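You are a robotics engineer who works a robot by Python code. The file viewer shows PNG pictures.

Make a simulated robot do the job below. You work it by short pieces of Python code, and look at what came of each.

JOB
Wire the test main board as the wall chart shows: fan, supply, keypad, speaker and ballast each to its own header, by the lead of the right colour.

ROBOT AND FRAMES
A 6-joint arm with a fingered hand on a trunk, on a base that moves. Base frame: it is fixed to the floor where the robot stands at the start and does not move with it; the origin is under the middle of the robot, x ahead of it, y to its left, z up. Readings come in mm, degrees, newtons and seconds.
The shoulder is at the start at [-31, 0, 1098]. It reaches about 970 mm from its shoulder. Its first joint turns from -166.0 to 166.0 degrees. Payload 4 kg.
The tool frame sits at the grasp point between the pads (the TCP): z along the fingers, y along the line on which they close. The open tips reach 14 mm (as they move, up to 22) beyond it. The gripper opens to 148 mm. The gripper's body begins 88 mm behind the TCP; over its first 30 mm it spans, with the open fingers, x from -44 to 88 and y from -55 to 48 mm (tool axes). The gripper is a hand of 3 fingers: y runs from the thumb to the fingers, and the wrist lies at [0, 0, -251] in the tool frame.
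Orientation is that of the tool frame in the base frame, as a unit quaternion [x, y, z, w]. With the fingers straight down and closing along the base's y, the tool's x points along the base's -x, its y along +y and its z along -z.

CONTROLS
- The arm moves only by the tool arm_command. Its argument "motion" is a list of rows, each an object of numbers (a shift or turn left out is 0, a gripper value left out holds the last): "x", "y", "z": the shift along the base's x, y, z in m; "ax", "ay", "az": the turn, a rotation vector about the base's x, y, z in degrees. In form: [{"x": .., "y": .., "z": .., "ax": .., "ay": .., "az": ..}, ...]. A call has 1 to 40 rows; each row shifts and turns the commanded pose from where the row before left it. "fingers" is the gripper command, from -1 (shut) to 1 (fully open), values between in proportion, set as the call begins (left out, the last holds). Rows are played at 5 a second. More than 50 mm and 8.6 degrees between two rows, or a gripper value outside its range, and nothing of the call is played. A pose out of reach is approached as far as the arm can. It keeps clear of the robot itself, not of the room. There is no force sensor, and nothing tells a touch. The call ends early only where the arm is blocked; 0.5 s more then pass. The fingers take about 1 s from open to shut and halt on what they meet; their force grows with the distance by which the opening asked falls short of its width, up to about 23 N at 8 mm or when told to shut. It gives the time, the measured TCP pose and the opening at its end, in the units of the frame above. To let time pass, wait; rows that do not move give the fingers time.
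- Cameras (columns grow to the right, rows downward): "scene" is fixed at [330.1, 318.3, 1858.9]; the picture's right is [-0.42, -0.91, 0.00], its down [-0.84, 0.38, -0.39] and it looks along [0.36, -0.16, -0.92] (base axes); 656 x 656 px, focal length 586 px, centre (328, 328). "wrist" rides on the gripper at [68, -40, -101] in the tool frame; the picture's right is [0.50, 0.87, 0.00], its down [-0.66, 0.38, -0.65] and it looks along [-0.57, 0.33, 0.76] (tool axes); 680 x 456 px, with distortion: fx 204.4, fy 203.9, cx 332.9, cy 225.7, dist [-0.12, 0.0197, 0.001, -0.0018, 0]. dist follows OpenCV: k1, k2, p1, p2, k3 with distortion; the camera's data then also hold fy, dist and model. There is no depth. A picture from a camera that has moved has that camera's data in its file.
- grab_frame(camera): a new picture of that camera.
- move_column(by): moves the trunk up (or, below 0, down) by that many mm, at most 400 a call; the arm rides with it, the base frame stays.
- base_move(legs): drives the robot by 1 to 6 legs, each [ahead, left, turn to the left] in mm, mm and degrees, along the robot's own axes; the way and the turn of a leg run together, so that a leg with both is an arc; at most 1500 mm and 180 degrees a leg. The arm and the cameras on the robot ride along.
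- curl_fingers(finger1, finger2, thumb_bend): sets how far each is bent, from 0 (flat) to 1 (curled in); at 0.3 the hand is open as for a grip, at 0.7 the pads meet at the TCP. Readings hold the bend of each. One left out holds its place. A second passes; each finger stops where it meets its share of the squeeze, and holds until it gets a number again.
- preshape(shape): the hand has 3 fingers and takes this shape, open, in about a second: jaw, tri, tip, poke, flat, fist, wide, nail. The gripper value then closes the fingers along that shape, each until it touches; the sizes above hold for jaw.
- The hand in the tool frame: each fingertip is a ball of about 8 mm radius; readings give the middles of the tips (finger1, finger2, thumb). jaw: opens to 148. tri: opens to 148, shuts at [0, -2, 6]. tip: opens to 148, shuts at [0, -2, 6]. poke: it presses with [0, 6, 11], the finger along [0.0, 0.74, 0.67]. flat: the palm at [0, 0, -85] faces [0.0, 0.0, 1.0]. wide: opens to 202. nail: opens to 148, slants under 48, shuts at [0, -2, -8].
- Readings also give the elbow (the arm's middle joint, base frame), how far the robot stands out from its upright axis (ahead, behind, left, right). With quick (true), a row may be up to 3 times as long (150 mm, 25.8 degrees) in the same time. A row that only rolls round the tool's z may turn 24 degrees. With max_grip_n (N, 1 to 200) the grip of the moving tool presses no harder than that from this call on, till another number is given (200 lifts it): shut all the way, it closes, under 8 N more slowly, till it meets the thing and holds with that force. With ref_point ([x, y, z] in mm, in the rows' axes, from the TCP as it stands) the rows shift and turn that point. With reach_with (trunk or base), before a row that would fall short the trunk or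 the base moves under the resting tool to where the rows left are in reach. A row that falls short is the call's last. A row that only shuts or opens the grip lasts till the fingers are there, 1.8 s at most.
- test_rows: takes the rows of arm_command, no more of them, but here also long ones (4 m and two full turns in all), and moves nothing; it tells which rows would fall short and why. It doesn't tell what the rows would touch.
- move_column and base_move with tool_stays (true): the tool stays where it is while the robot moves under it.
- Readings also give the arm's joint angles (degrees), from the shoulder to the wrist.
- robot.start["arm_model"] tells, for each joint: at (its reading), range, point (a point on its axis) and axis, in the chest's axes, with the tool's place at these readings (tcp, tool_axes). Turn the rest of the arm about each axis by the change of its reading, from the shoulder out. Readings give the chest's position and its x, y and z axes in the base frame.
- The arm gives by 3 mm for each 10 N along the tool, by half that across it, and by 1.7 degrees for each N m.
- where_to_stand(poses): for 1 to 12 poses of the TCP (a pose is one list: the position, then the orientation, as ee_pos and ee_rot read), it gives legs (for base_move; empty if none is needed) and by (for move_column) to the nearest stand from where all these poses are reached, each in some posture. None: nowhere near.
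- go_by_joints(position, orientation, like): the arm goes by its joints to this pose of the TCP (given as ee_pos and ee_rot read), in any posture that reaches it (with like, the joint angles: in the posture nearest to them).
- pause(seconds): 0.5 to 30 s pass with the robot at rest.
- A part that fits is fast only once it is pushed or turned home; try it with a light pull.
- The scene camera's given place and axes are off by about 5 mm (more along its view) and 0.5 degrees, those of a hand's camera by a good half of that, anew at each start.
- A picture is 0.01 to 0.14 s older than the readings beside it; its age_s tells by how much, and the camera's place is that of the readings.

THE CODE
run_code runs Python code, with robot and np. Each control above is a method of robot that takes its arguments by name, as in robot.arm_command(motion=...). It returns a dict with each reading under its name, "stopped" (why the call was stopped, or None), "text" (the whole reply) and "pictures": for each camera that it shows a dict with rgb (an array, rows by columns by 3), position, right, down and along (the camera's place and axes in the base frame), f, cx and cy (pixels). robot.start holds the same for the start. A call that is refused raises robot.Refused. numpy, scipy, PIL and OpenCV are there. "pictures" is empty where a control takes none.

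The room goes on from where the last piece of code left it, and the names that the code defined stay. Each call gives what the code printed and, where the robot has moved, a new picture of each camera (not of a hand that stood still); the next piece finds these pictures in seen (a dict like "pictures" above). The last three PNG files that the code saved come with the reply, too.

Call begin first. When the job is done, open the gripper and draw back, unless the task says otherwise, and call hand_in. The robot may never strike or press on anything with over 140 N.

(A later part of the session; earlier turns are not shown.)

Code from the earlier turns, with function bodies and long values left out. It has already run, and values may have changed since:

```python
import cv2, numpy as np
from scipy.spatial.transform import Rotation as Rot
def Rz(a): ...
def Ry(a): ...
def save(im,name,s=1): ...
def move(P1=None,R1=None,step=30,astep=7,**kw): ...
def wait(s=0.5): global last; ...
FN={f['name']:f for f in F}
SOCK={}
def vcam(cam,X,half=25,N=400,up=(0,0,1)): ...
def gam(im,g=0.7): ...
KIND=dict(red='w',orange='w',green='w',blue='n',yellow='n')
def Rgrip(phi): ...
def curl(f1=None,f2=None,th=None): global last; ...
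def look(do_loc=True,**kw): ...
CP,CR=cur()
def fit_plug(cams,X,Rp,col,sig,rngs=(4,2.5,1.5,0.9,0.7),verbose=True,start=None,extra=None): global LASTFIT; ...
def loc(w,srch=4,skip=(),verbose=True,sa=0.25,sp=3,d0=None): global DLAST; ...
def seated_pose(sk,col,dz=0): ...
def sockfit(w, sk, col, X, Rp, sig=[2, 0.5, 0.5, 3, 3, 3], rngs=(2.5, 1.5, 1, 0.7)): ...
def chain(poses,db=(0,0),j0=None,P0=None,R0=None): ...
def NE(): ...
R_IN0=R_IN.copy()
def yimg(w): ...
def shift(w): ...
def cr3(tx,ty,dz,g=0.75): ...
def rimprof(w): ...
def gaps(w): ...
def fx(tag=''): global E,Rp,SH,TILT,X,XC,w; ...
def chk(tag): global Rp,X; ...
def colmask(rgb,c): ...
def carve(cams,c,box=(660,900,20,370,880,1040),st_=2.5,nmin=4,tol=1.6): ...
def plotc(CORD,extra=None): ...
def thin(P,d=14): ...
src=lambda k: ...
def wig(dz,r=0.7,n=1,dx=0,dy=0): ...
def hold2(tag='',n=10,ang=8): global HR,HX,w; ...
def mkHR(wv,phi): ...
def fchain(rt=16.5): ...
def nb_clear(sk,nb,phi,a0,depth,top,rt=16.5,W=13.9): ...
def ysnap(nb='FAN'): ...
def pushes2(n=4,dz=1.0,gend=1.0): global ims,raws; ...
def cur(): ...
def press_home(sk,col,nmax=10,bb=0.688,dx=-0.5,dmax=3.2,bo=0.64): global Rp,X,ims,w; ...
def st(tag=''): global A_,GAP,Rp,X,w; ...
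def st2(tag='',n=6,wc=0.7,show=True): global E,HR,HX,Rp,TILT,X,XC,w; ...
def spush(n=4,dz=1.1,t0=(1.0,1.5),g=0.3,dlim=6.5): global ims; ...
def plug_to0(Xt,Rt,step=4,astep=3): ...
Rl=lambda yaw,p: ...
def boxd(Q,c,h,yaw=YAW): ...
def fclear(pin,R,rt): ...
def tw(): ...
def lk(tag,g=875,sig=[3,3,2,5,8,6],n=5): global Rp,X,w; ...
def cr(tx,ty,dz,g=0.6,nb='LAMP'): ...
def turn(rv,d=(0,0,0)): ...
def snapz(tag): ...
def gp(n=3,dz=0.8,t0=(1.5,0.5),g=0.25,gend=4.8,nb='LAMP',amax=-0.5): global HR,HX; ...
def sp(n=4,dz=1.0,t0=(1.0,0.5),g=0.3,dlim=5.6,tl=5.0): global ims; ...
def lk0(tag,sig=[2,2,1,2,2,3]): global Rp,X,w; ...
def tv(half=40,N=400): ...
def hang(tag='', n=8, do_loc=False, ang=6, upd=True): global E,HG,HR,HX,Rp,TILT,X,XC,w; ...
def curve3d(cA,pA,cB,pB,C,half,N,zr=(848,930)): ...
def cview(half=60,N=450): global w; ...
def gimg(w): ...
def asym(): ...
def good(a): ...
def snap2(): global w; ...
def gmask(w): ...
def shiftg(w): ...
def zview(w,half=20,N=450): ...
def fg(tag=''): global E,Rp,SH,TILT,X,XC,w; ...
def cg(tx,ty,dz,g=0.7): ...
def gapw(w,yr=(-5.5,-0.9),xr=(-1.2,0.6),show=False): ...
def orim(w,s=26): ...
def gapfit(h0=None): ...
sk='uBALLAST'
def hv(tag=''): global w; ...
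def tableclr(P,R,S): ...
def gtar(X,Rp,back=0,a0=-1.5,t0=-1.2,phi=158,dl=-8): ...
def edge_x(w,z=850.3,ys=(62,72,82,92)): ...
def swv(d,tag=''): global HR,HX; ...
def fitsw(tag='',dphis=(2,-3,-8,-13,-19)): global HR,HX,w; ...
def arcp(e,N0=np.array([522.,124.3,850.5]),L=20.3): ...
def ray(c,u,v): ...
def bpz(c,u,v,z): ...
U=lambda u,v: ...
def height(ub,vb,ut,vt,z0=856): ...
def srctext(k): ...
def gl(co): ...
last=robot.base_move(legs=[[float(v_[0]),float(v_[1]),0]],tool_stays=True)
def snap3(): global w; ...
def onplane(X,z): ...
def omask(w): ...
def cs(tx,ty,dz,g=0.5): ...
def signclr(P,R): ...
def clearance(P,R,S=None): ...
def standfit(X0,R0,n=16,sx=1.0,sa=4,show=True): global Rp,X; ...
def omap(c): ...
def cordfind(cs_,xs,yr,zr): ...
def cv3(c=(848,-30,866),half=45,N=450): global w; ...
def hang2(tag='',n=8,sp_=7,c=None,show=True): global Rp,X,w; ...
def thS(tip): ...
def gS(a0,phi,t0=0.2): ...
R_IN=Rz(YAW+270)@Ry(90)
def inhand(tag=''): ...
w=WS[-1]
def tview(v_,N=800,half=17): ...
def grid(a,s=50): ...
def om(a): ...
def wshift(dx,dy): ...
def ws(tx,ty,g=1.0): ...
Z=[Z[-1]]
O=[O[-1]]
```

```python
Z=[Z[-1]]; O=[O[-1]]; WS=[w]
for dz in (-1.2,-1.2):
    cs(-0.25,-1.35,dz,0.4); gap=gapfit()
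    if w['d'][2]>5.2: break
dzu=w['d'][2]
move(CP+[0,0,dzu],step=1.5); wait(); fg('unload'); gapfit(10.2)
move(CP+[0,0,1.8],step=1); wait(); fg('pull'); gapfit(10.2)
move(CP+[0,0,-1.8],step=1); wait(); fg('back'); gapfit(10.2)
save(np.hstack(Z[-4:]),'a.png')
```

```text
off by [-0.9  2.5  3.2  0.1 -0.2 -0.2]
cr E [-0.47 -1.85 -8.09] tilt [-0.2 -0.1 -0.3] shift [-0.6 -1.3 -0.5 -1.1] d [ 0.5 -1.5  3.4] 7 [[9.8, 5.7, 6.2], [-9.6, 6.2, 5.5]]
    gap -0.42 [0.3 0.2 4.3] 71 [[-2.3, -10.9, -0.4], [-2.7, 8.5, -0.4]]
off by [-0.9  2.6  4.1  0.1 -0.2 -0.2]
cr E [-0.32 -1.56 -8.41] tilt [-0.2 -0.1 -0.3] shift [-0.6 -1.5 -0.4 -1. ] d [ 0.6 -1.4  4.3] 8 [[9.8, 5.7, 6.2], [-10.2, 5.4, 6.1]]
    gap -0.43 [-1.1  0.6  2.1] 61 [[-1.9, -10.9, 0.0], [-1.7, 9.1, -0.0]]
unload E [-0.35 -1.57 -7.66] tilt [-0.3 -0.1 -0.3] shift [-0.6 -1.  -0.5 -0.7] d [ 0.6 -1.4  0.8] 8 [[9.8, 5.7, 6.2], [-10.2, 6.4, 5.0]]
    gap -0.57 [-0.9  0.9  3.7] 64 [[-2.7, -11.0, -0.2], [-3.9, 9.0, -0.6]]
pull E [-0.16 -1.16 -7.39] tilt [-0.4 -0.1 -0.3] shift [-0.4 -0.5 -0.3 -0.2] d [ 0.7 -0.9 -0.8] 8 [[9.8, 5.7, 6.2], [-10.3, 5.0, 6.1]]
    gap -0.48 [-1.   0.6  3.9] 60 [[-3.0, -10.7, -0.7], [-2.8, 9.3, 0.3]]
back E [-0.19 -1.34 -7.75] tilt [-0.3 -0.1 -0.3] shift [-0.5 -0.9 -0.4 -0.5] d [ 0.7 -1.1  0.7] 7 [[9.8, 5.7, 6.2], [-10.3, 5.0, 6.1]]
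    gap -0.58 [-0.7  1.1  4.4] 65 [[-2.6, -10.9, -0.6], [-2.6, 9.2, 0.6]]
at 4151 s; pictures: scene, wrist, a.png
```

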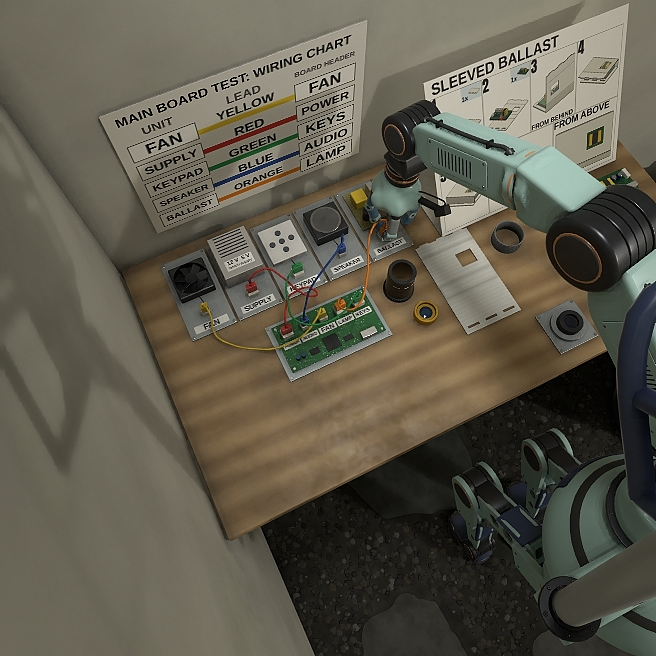

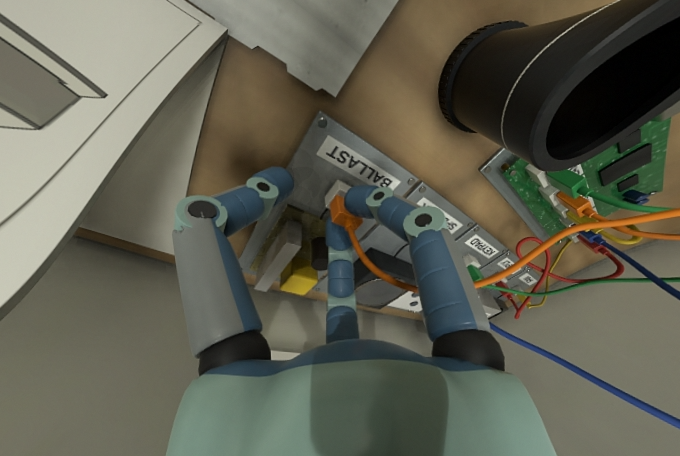

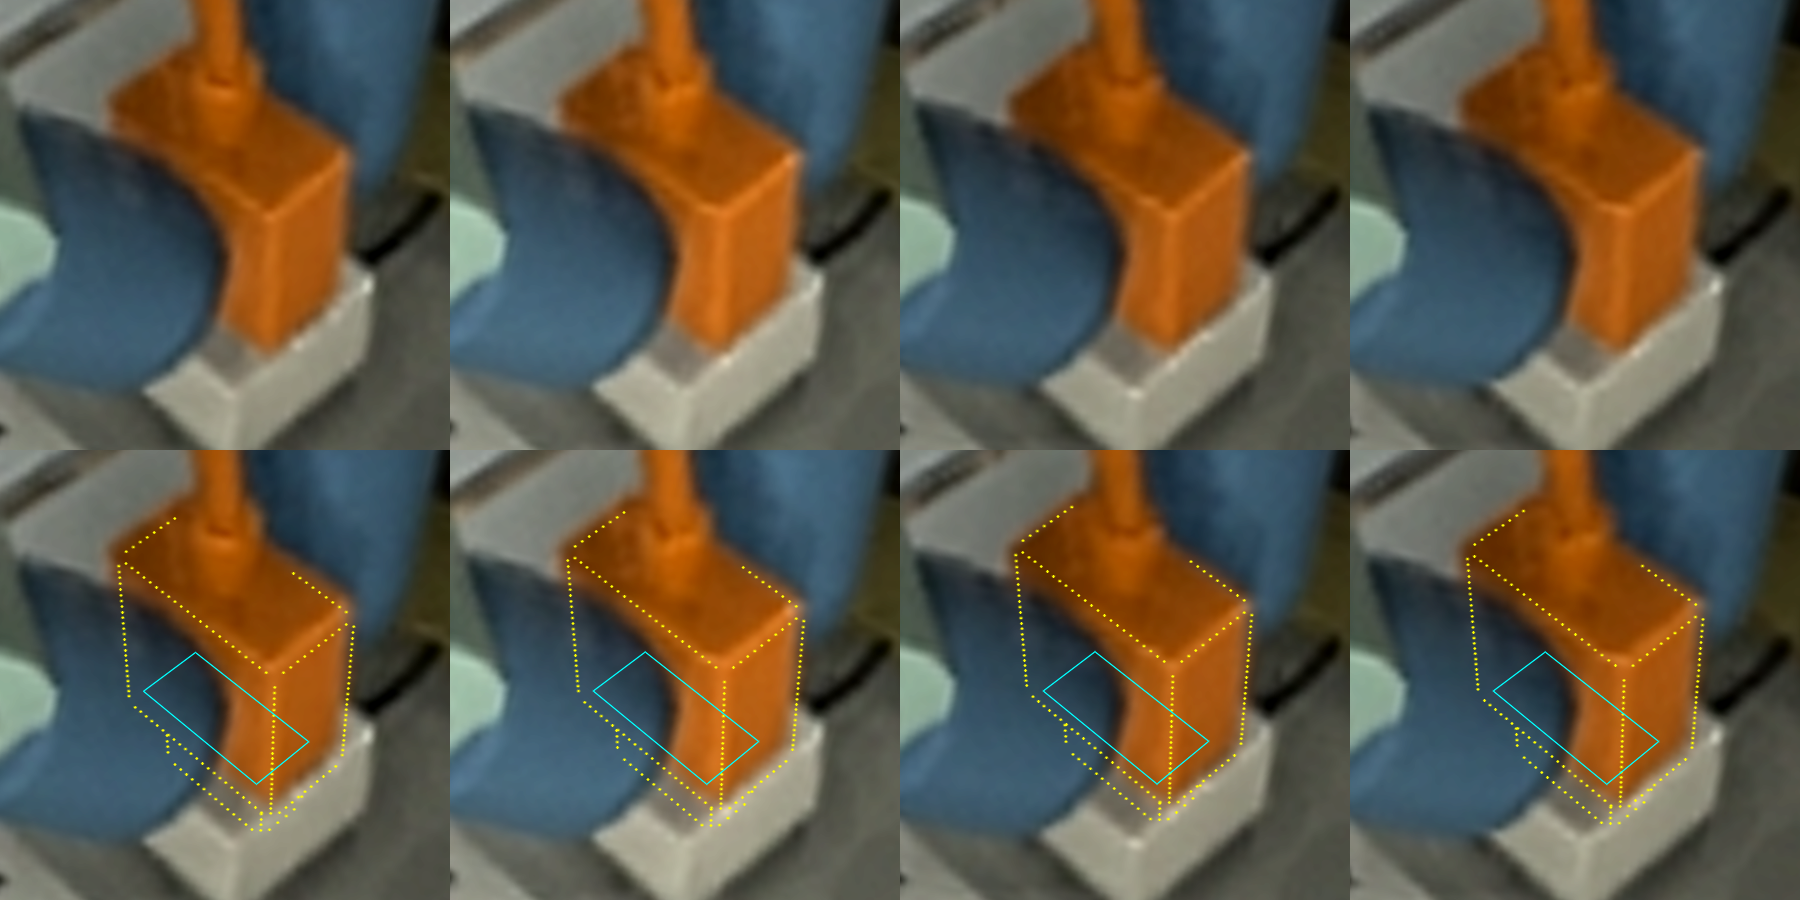

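```python
FN['s'+sk]['off']=True; Z=[]
curl(0.64,0.64); curl(0.61,0.61); wait(); Y0=None; fg('open'); gapfit(10.2)
move(CP+[0,0,25],step=4); wait(); fg('up25'); gapfit(10.2); A=[w['rgb']]
move(CP+[0,0,30],step=6); wait(); fg('up55'); gapfit(10.2); A.append(w['rgb'])
save(np.hstack(Z),'a.png'); save(gam(np.hstack(A),0.75),'b.png')
```

```text
open E [-1.24 -0.97 -9.  ] tilt [-0.2 -0.1 -0.2] shift [0. 0. 0. 0.] d [-0.4 -0.9 -0.6] 3 [[20.7, 12.1, 6.1], [-21.0, 13.0, 5.2]]
    gap -0.22 [-0.4  0.7  4.8] 102 [[-1.9, -22.3, -7.8], [-2.5, 19.4, -7.3]]
up25 E [-0.61 -1.28 15.92] tilt [-0.3 -0.1 -0.2] shift [0. 0. 0. 0.] d [ 0.3 -1.1 -0.7] 8 [[20.7, 12.1, 6.1], [-21.0, 13.0, 5.2]]
    gap -0.13 [0.4 0.4 3.9] 110 [[-26.8, -21.9, -7.5], [-27.1, 19.8, -7.7]]
up55 E [-0.29 -2.53 46.4 ] tilt [-0.3 -0.1 -0.3] shift [0. 0. 0. 0.] d [ 0.6 -2.3 -0.2] 8 [[20.7, 12.1, 6.1], [-21.0, 13.0, 5.2]]
    gap -0.45 [-0.4  0.4  3.2] 110 [[-57.7, -22.1, -5.2], [-58.0, 19.6, -5.9]]
at 4157 s; pictures: scene, wrist, a.png, b.png
```

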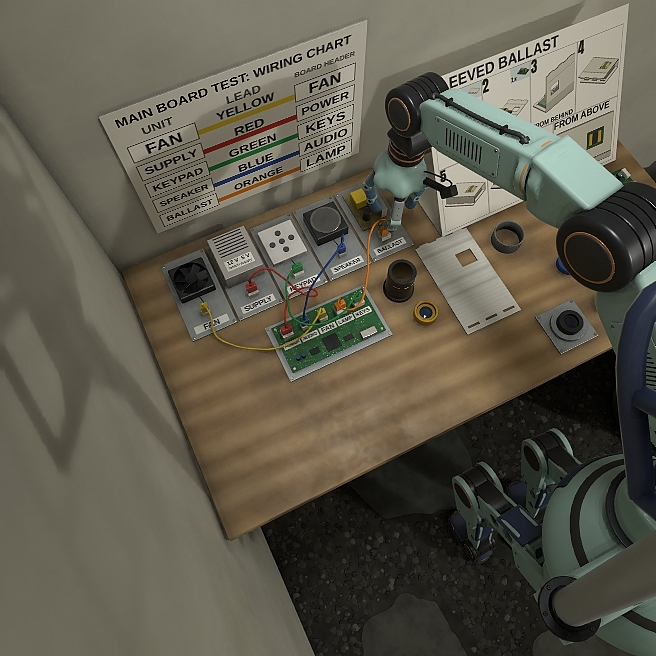

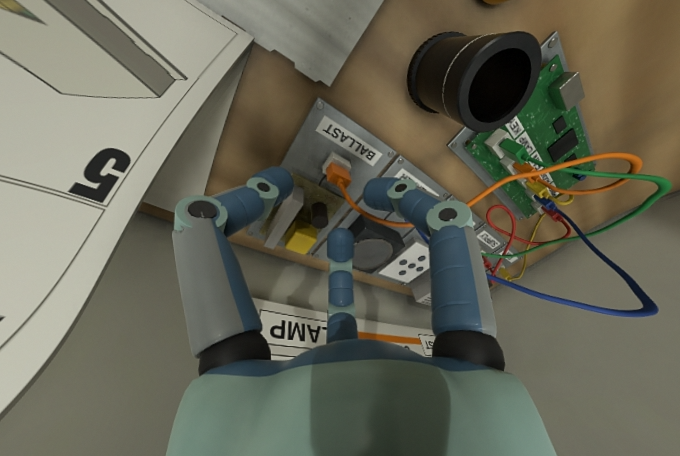

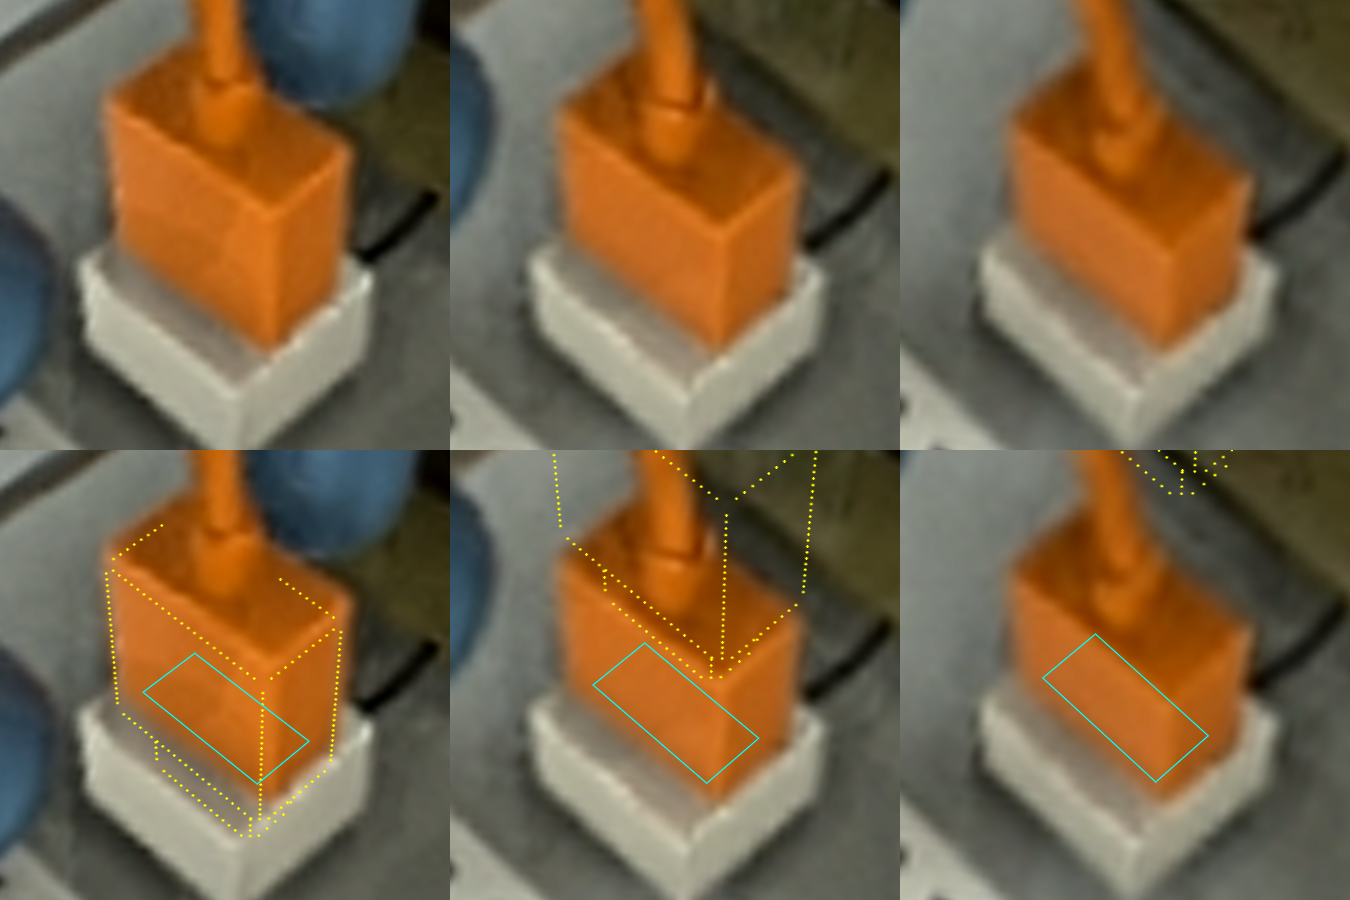

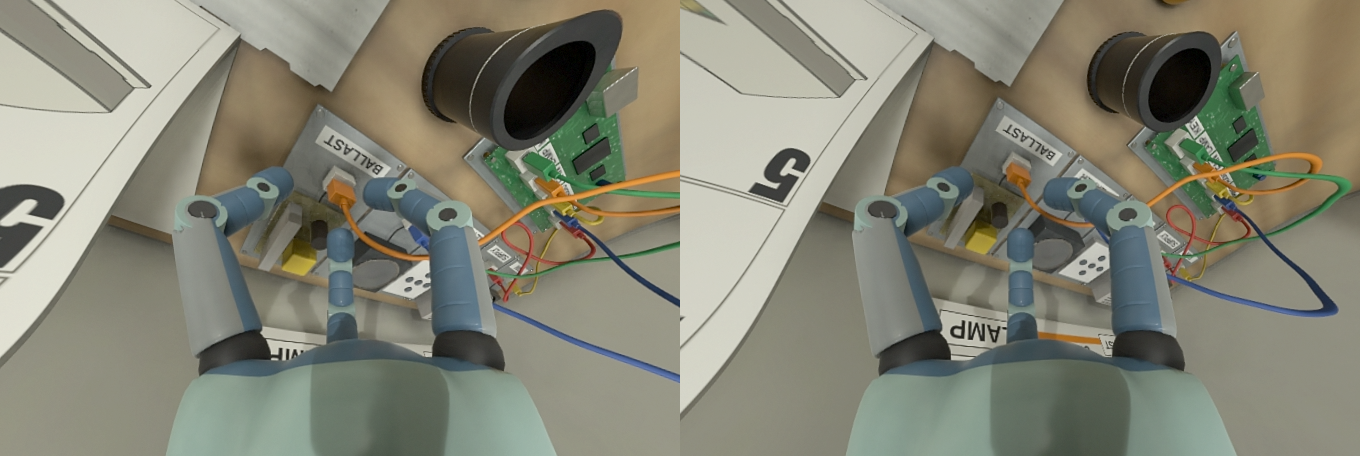

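```python
move(CP+[0,0,50],step=8); wait(); w=look(); A=[w['rgb']]
move(CP+[-10,10,60],step=10); wait(); w=look(); A.append(w['rgb'])
print(CP.round(0),last['joint angles'],last['fingertips'])
KIND['orange']='w'; R_IN=R_IN0.copy(); print(KIND)
save(gam(np.hstack(A),0.75),'a.png')
s=robot.grab_frame(camera='scene')['pictures']['scene']; save(gam(vcam(s,[790,150,900],250,1000,(1,0,0))['rgb'],0.8),'b.png')
```

```text
loc [ 0.17 -1.77  1.05 -0.02 -0.02 -0.19] inl 8 / 9 med 0.09
loc [ 0.56 -2.26  2.51 -0.03 -0.01 -0.14] inl 6 / 7 med 0.14
[ 837.  -30. 1048.] [-13.7, 34.7, 0.0, 47.8, 2.9, 87.5, -81.1] [[20.7, 12.1, 6.1], [-21.0, 13.0, 5.2], [-0.8, -42.2, 4.3]]
{'red': 'w', 'orange': 'w', 'green': 'w', 'blue': 'n', 'yellow': 'n'}
at 4162 s; pictures: scene, wrist, a.png, b.png
```

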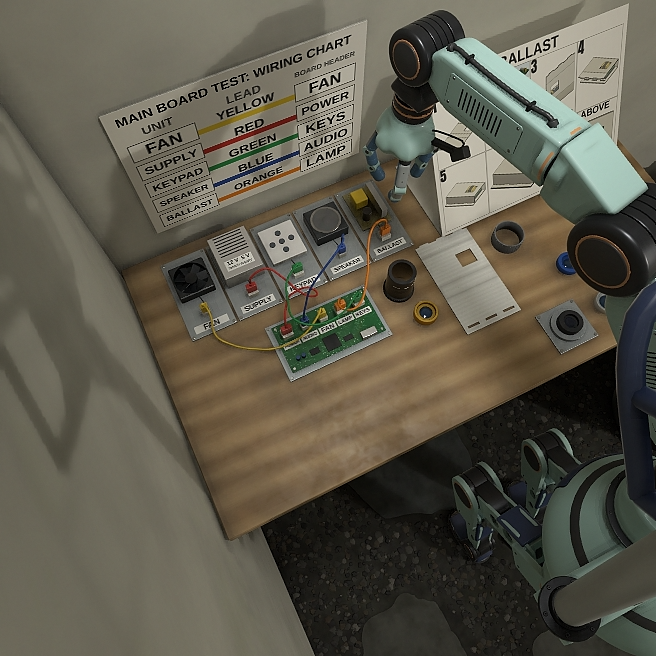

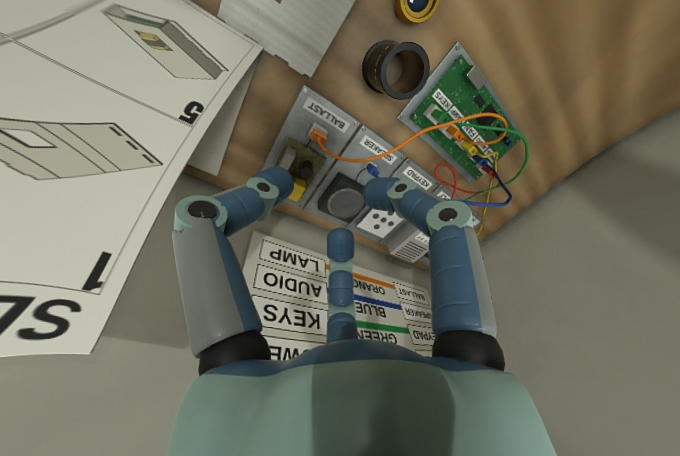

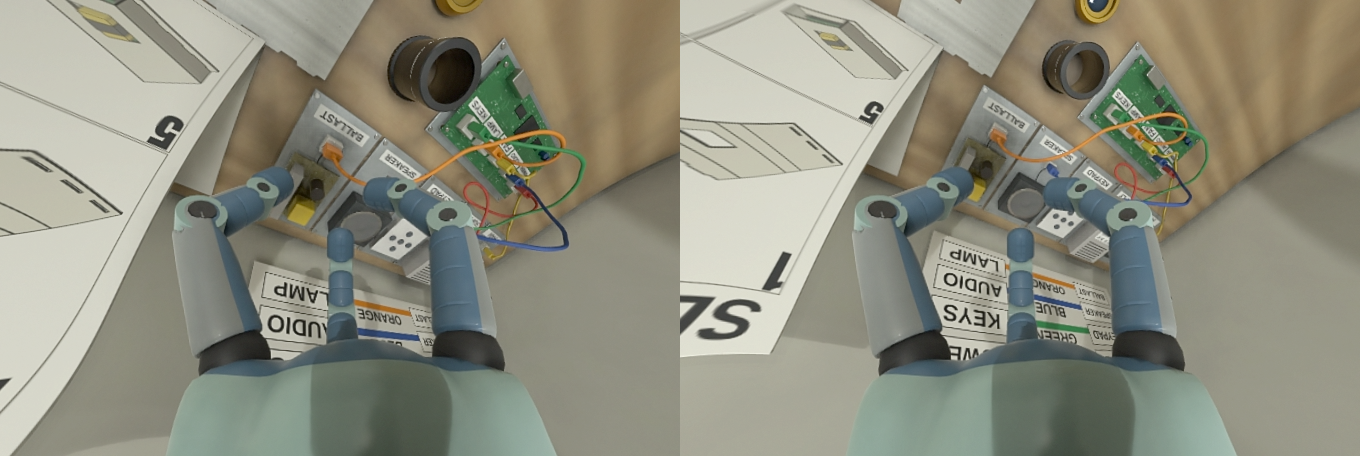

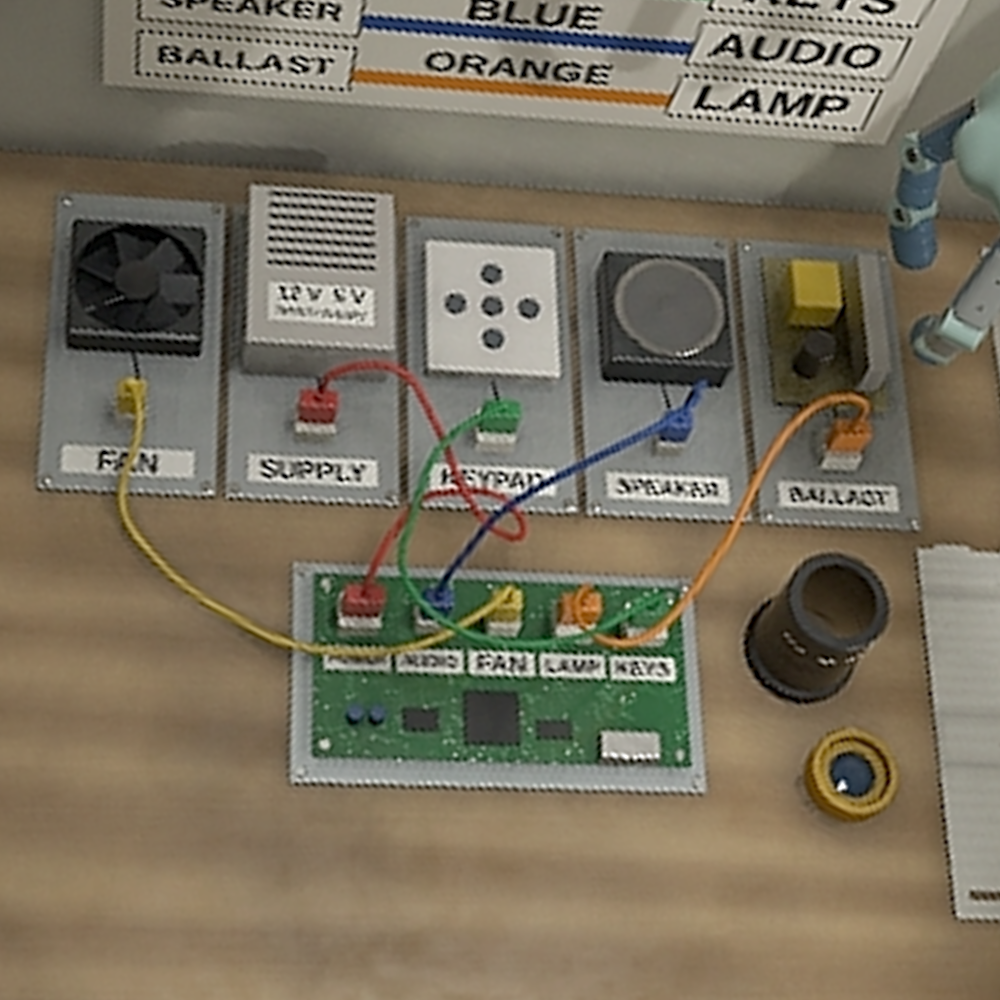

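```python
R0v=Rz(272)@Rgrip(0).T; R1v=Ry(-30)@R0v
print((R1v@[68,-40,-101]).round(0),R1v[:,2].round(2))
seq=[('hi',(np.array([700.,20,1055]),R0v)),('hi2',(np.array([610.,120,1040]),R0v)),('v1',(np.array([620.,150,930]),R1v)),('v2',(np.array([620.,215,930]),R1v)),('v3',(np.array([625.,270,930]),R1v))]
chain(seq)
for nm,(P,R) in seq: print(nm,{k:round(v) for k,v in clearance(P,R).items() if v<80})
```

```text
[-108.  -42.   54.] [ 0.5   0.   -0.87]
hi             [-26.  14.   0.  83.  -5.  74. -64.] e0.0 tube 120
hi2            [-43.  12.   0.  90.  -8.  70. -47.] e0.0 tube 157
v1             [-54.  16.   0. 114. -57.  39.   5.] e0.0 ring 118
v2             [-58.  23.   0. 103. -53.  44.   3.] e0.0 wall 171
v3             [-61.  30.   0.  92. -50.  49.   0.] e0.0 wall 116
hi {}
hi2 {}
v1 {}
v2 {}
v3 {}
at 4162 s; pictures: none, as the robot has not moved
```

```python
CK=[]
for nm,(P,R) in seq:
    move(P,R,step=20,astep=5)
    if nm[0]=='v': wait(); w=look(); CK.append(w)
PAIR={'POWER':'red','AUDIO':'blue','FAN':'yellow','LAMP':'orange','KEYS':'green','uFAN':'yellow','uSUPPLY':'red','uKEYPAD':'green','uSPEAKER':'blue','uBALLAST':'orange'}
def checkp(v_,s_,N=340):
    c_=PAIR[s_]; X1,R1,gap,a=sockfit(v_,s_,c_,*seated_pose(s_,c_,1.5),sig=[2.5,1,1,3,3,3])
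    v=vcam(v_['cam'],SOCK[s_]+[0,0,6],24,N); v['rgb']=gam(v['rgb'],0.75)
    print('  ',s_,c_,'gap %.1f'%gap,a.round(1),'inl',LASTFIT['inl'],'dist %.0f'%np.linalg.norm(v_['cam']['position']-SOCK[s_]))
    return v['rgb']
rows_=[]
for v_ in CK:
    print('view'); rows_.append(np.hstack([checkp(v_,s_) for s_ in ('POWER','AUDIO','FAN','LAMP','KEYS')]))
save(np.vstack(rows_),'a.png'); save(gam(np.hstack([CK[0]['rgb'],CK[1]['rgb']]),0.75),'b.png')
```

```text
loc [ 0.15  0.47  0.34  0.   -0.    0.  ] inl 1 / 1 med 0.01
no features
loc [-2.48  0.07  1.8  -0.07  0.08 -0.07] inl 19 / 25 med 0.17
view
   POWER red gap 2.6 [4.5 2.8 2.4] inl 48 dist 272
   AUDIO blue gap 2.5 [ 2.7  1.5 -0. ] inl 34 dist 259
   FAN yellow gap 2.7 [-2.3 -1.3 -1.3] inl 73 dist 251
   LAMP orange gap 2.7 [-0.5  0.  -0.2] inl 13 dist 248
   KEYS green gap 2.7 [-3.   0.5 -0.7] inl 27 dist 250
view
   POWER red gap 4.2 [ 0.5 -1.7 -0.3] inl 35 dist 252
   AUDIO blue gap 2.5 [-0.5  0.2  0.1] inl 4 dist 247
   FAN yellow gap 1.5 [-1.5  0.  -1.1] inl 4 dist 247
   LAMP orange gap 4.2 [ 1.1 -3.3  2.5] inl 34 dist 253
   KEYS green gap 4.5 [ 0.8 -4.7  4.4] inl 64 dist 264
view
   POWER red gap 1.5 [0. 0. 0.] inl 0 dist 243
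   AUDIO blue gap 0.1 [ 0.2 -3.4 -0.6] inl 50 dist 246
   FAN yellow gap -0.3 [-4.5 -0.   1.3] inl 78 dist 255
   LAMP orange gap 0.2 [-2.8 -1.7  2.4] inl 101 dist 269
   KEYS green gap 0.3 [-2.7 -2.5  1.2] inl 94 dist 286
at 4171 s; pictures: scene, wrist, a.png, b.png
```

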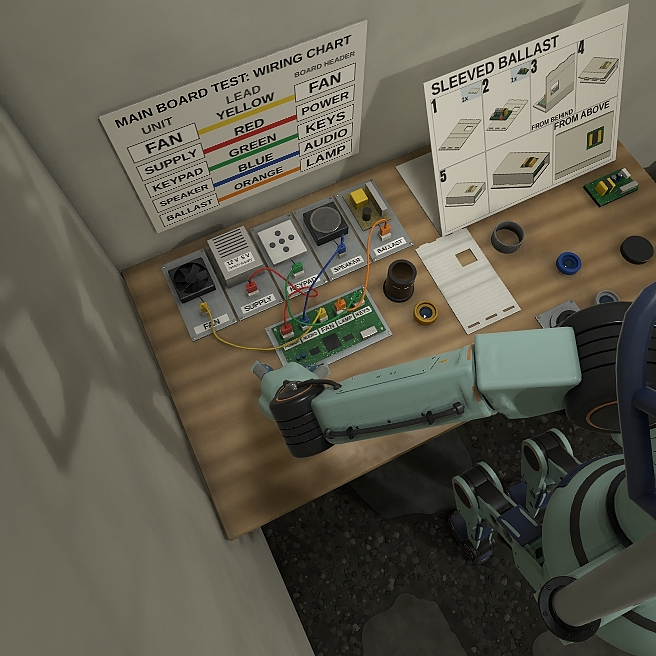

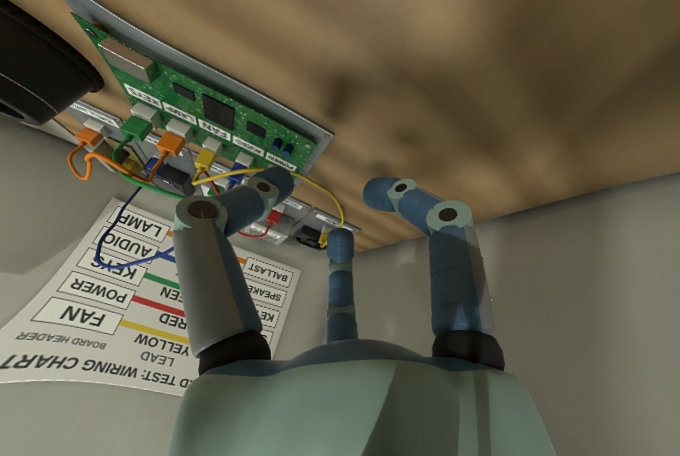

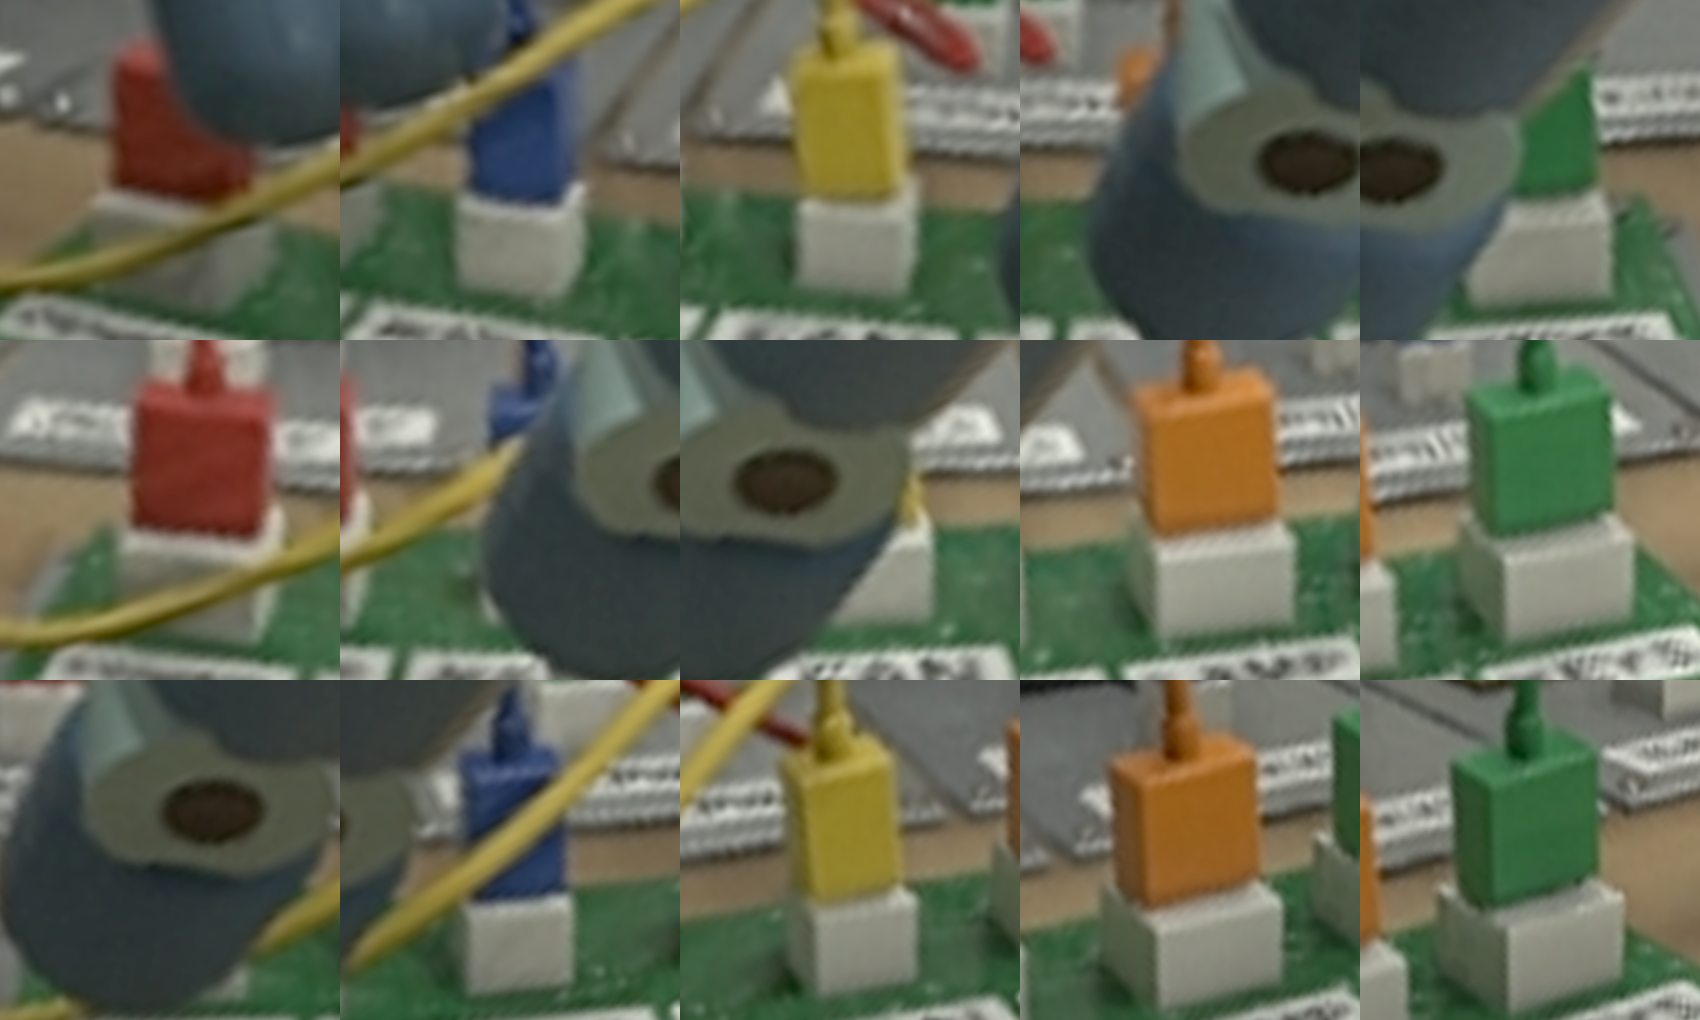

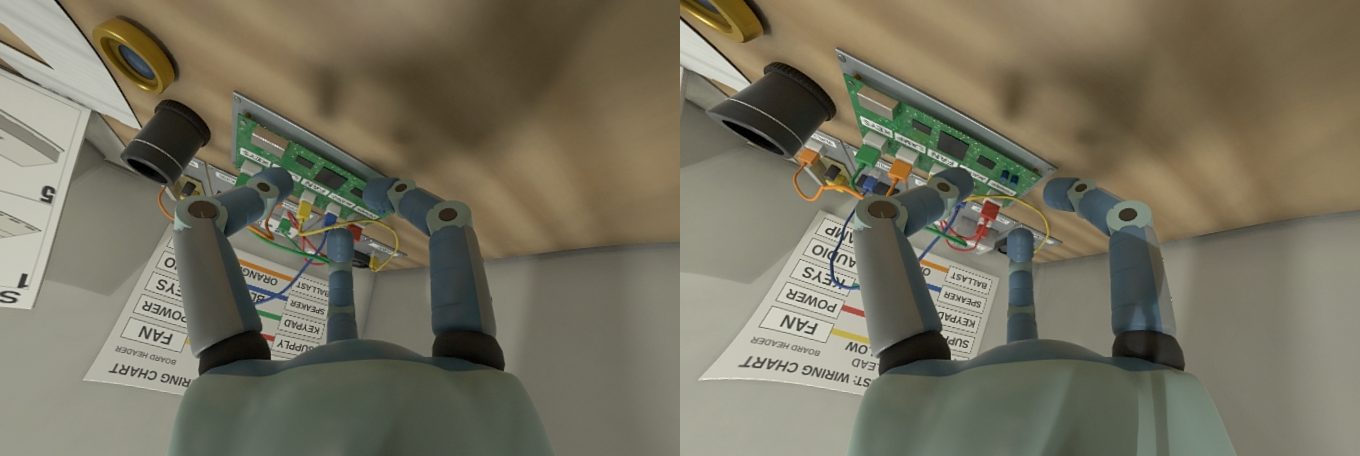

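```python
R2v=Ry(-40)@R0v
seq2=[('v4',(np.array([650.,325,950]),R1v)),('v5',(np.array([705.,335,985]),R2v))]
chain(seq2)
for nm,(P,R) in seq2:
    move(P,R,step=15,astep=4); wait(); w=look(); CK.append(w)
for i in (0,1):
    CK[i]=loc(CK[i],d0=CK[2]['d'])
rows_=[]
for v_ in CK[1:]:
    print('view',v_['nf']); rows_.append(np.hstack([checkp(v_,s_,280) for s_ in ('uFAN','uSUPPLY','uKEYPAD','uSPEAKER','uBALLAST','POWER')]))
save(np.vstack(rows_),'a.png')
```

```text
v4             [-61.  37.   0.  75. -44.  56.  -8.] e0.0 wall 62
v5             [-60.  39.   0.  68. -54.  57.  -6.] e0.0 wall 53
loc [-1.54  1.47  0.01 -0.06  0.13 -0.09] inl 15 / 21 med 0.16
loc [-3.31  1.61 -0.4   0.03  0.06  0.05] inl 2 / 2 med 0.05
loc [-2.49  1.01 -1.03 -0.02  0.08  0.01] inl 9 / 13 med 0.24
loc [-2.83  1.01  0.26 -0.02  0.06  0.01] inl 11 / 18 med 0.19
view 11
   uFAN yellow gap 1.5 [0. 0. 0.] inl 0 dist 391
   uSUPPLY red gap 0.4 [ 1.  -2.   1.8] inl 53 dist 361
   uKEYPAD green gap 1.5 [0. 0. 0.] inl 0 dist 355
   uSPEAKER blue gap 0.0 [-1.5 -0.7  0.6] inl 78 dist 374
   uBALLAST orange gap -0.5 [0.2 2.  2.3] inl 86 dist 414
   POWER red gap 0.3 [ 1.6 -2.8  3.2] inl 95 dist 253
view 19
   uFAN yellow gap 0.6 [-0.1 -0.6 -0. ] inl 45 dist 365
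   uSUPPLY red gap 0.4 [ 1.1 -2.5 -0.2] inl 82 dist 349
   uKEYPAD green gap -0.1 [ 0.2 -0.3  0. ] inl 32 dist 357
   uSPEAKER blue gap 0.1 [-0.2  0.1  0.9] inl 53 dist 389
   uBALLAST orange gap -0.5 [-0.3 -0.6  2.7] inl 96 dist 440
   POWER red gap 1.5 [0. 0. 0.] inl 0 dist 243
view 15
   uFAN yellow gap 0.1 [-0.5 -0.6 -0.7] inl 40 dist 334
   uSUPPLY red gap 0.3 [ 0.7 -0.2  0.3] inl 25 dist 332
   uKEYPAD green gap 0.1 [ 1.3 -0.7  2.8] inl 45 dist 356
   uSPEAKER blue gap -0.2 [ 0.1 -0.2 -0.3] inl 42 dist 401
   uBALLAST orange gap -0.5 [ 0.1 -0.5  2.8] inl 31 dist 462
   POWER red gap 0.1 [ 1.4 -2.4  3.9] inl 115 dist 237
view 2
   uFAN yellow gap 0.2 [ 2.9 -1.1  2.2] inl 40 dist 300
   uSUPPLY red gap 0.4 [-0.  -3.4 -1.5] inl 89 dist 300
   uKEYPAD green gap 0.3 [-0.8 -0.4 -2.2] inl 52 dist 329
   uSPEAKER blue gap 0.6 [-0.8 -0.5 -0.5] inl 79 dist 380
   uBALLAST orange gap 1.5 [0. 0. 0.] inl 0 dist 446
   POWER red gap 0.2 [ 1.  -1.3  2.5] inl 102 dist 215
at 4175 s; pictures: scene, wrist, a.png
```

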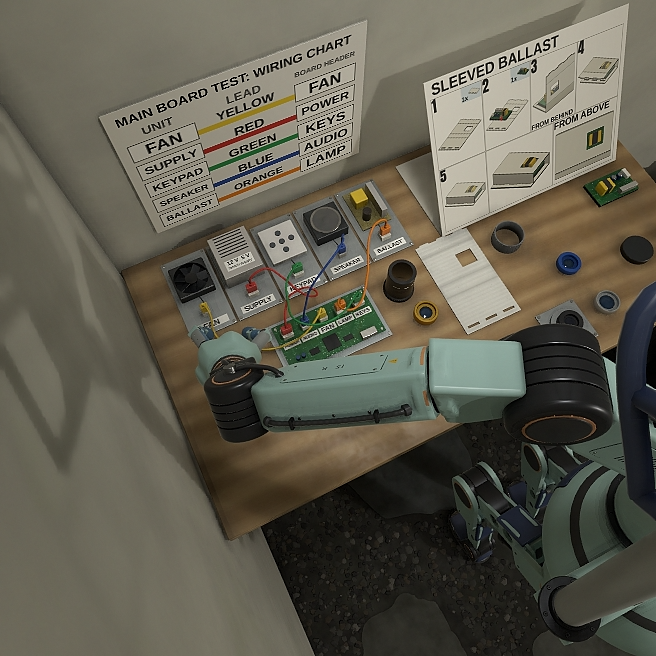

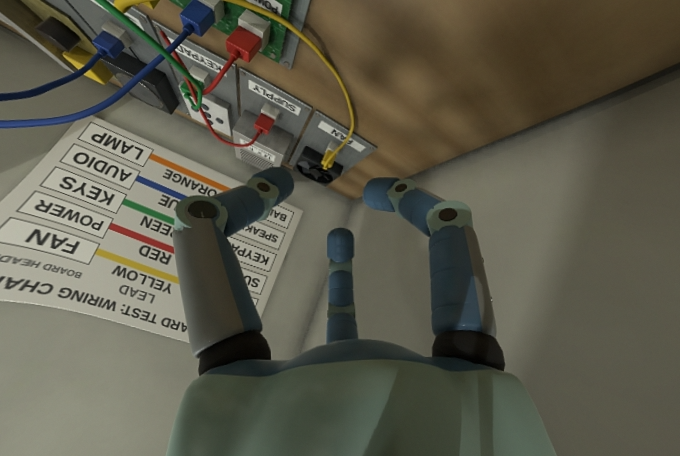

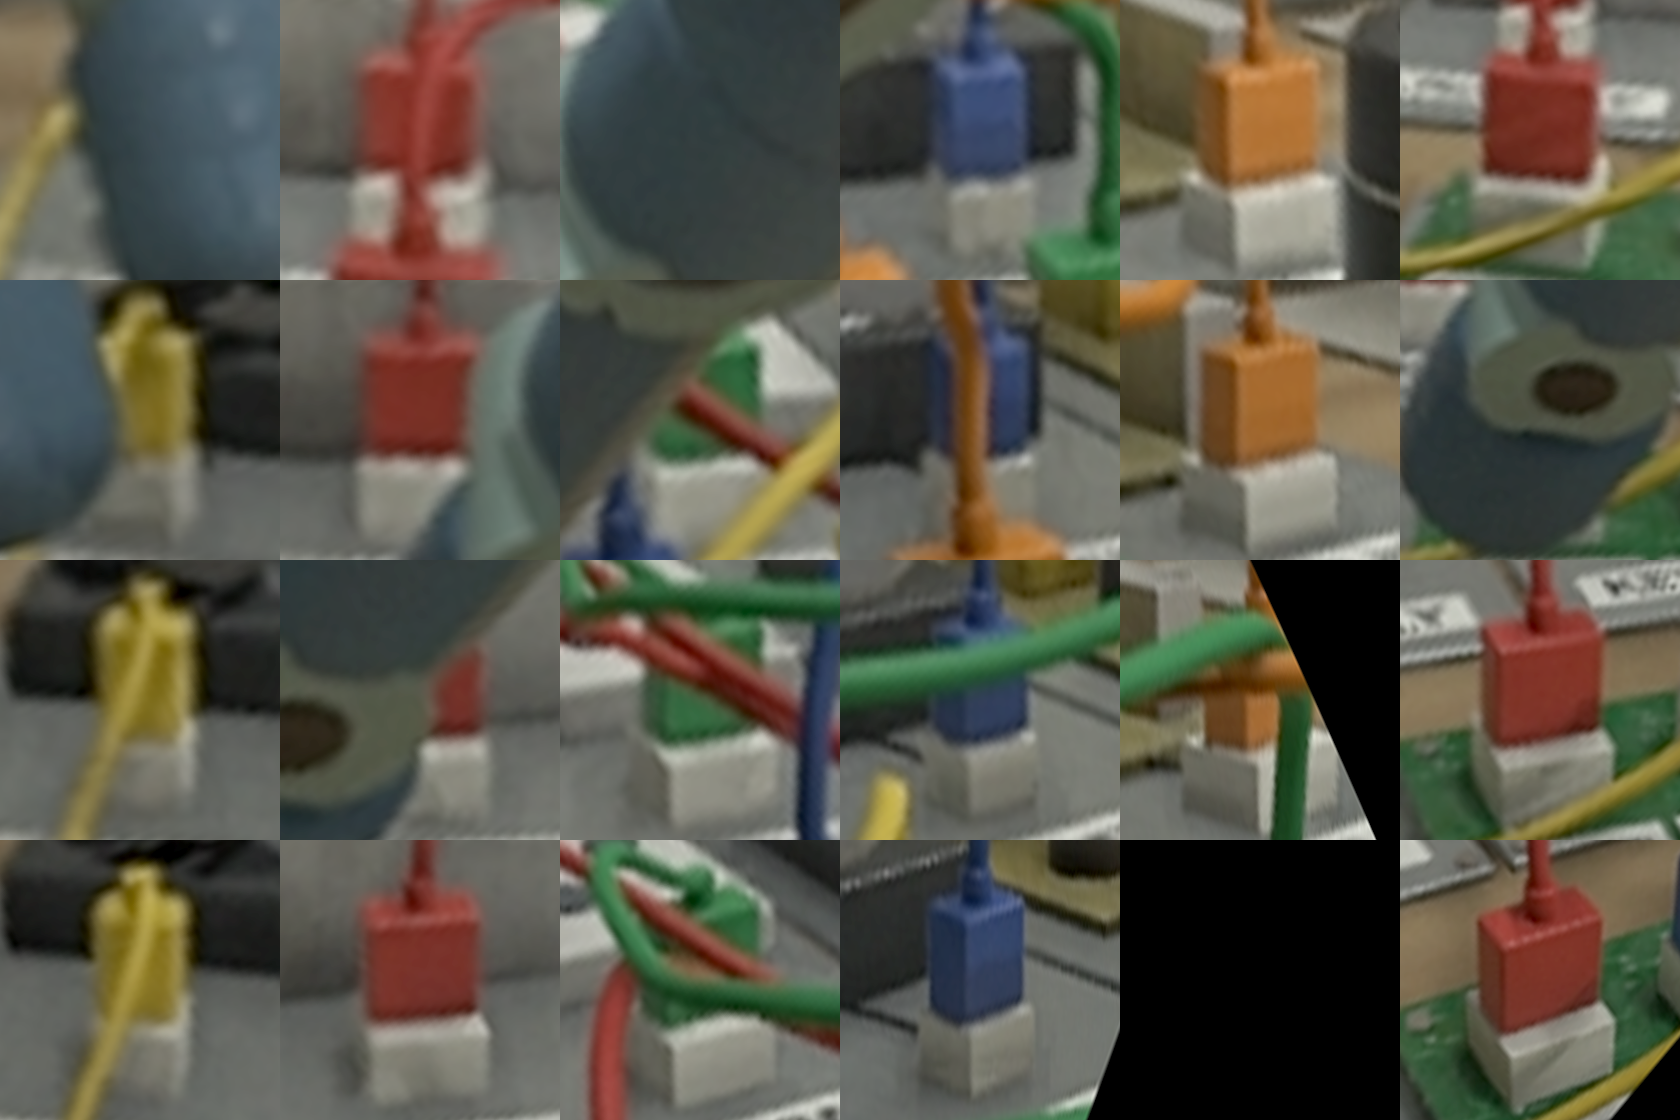

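```python
seq3=[('r1',(np.array([660.,280,1060]),R1v)),('r2',(np.array([560.,120,1120]),R0v)),('r3',(np.array([540.,-60,1150]),R0v))]
chain(seq3)
for nm,(P,R) in seq3[:2]: move(P,R,step=20,astep=5)
r=robot.arm_command(motion=[dict(x=0.0)]*6,fingers=1); wait(3); print(r['stopped'],last['fingertips'],CP.round(0))
s=robot.grab_frame(camera='scene')['pictures']['scene']; s0=robot.start['pictures']['scene']
a=gam(vcam(s0,[720,-60,860],560,850,(1,0,0))['rgb'],0.8); b_=gam(vcam(s,[720,-60,860],560,850,(1,0,0))['rgb'],0.8)
save(np.hstack([a,b_]),'a.png')
g0,g1=[cv2.cvtColor(x,cv2.COLOR_RGB2GRAY).astype(np.float32) for x in (a,b_)]; g1*=np.median(g0[g0>10])/np.median(g1[g1>10])
save(cv2.resize(np.clip(np.stack([g0,g1,g1],-1),0,255).astype(np.uint8),None,fx=1.4,fy=1.4),'b.png')
```

```text
r1             [-60.  26.   0.  74. -39.  63. -18.] e0.0 wall 108
r2             [-49.   5.   0.  88.  -8.  80. -42.] e0.0 tube 245
r3             [-28. -15.   0. 104.  -5.  82. -63.] e0.0 tube 261
None [[70.7, 41.2, 5.3], [-71.3, 41.2, 6.7], [0.4, -82.0, 6.3]] [ 560.  120. 1120.]
at 4184 s; pictures: scene, wrist, a.png, b.png
```

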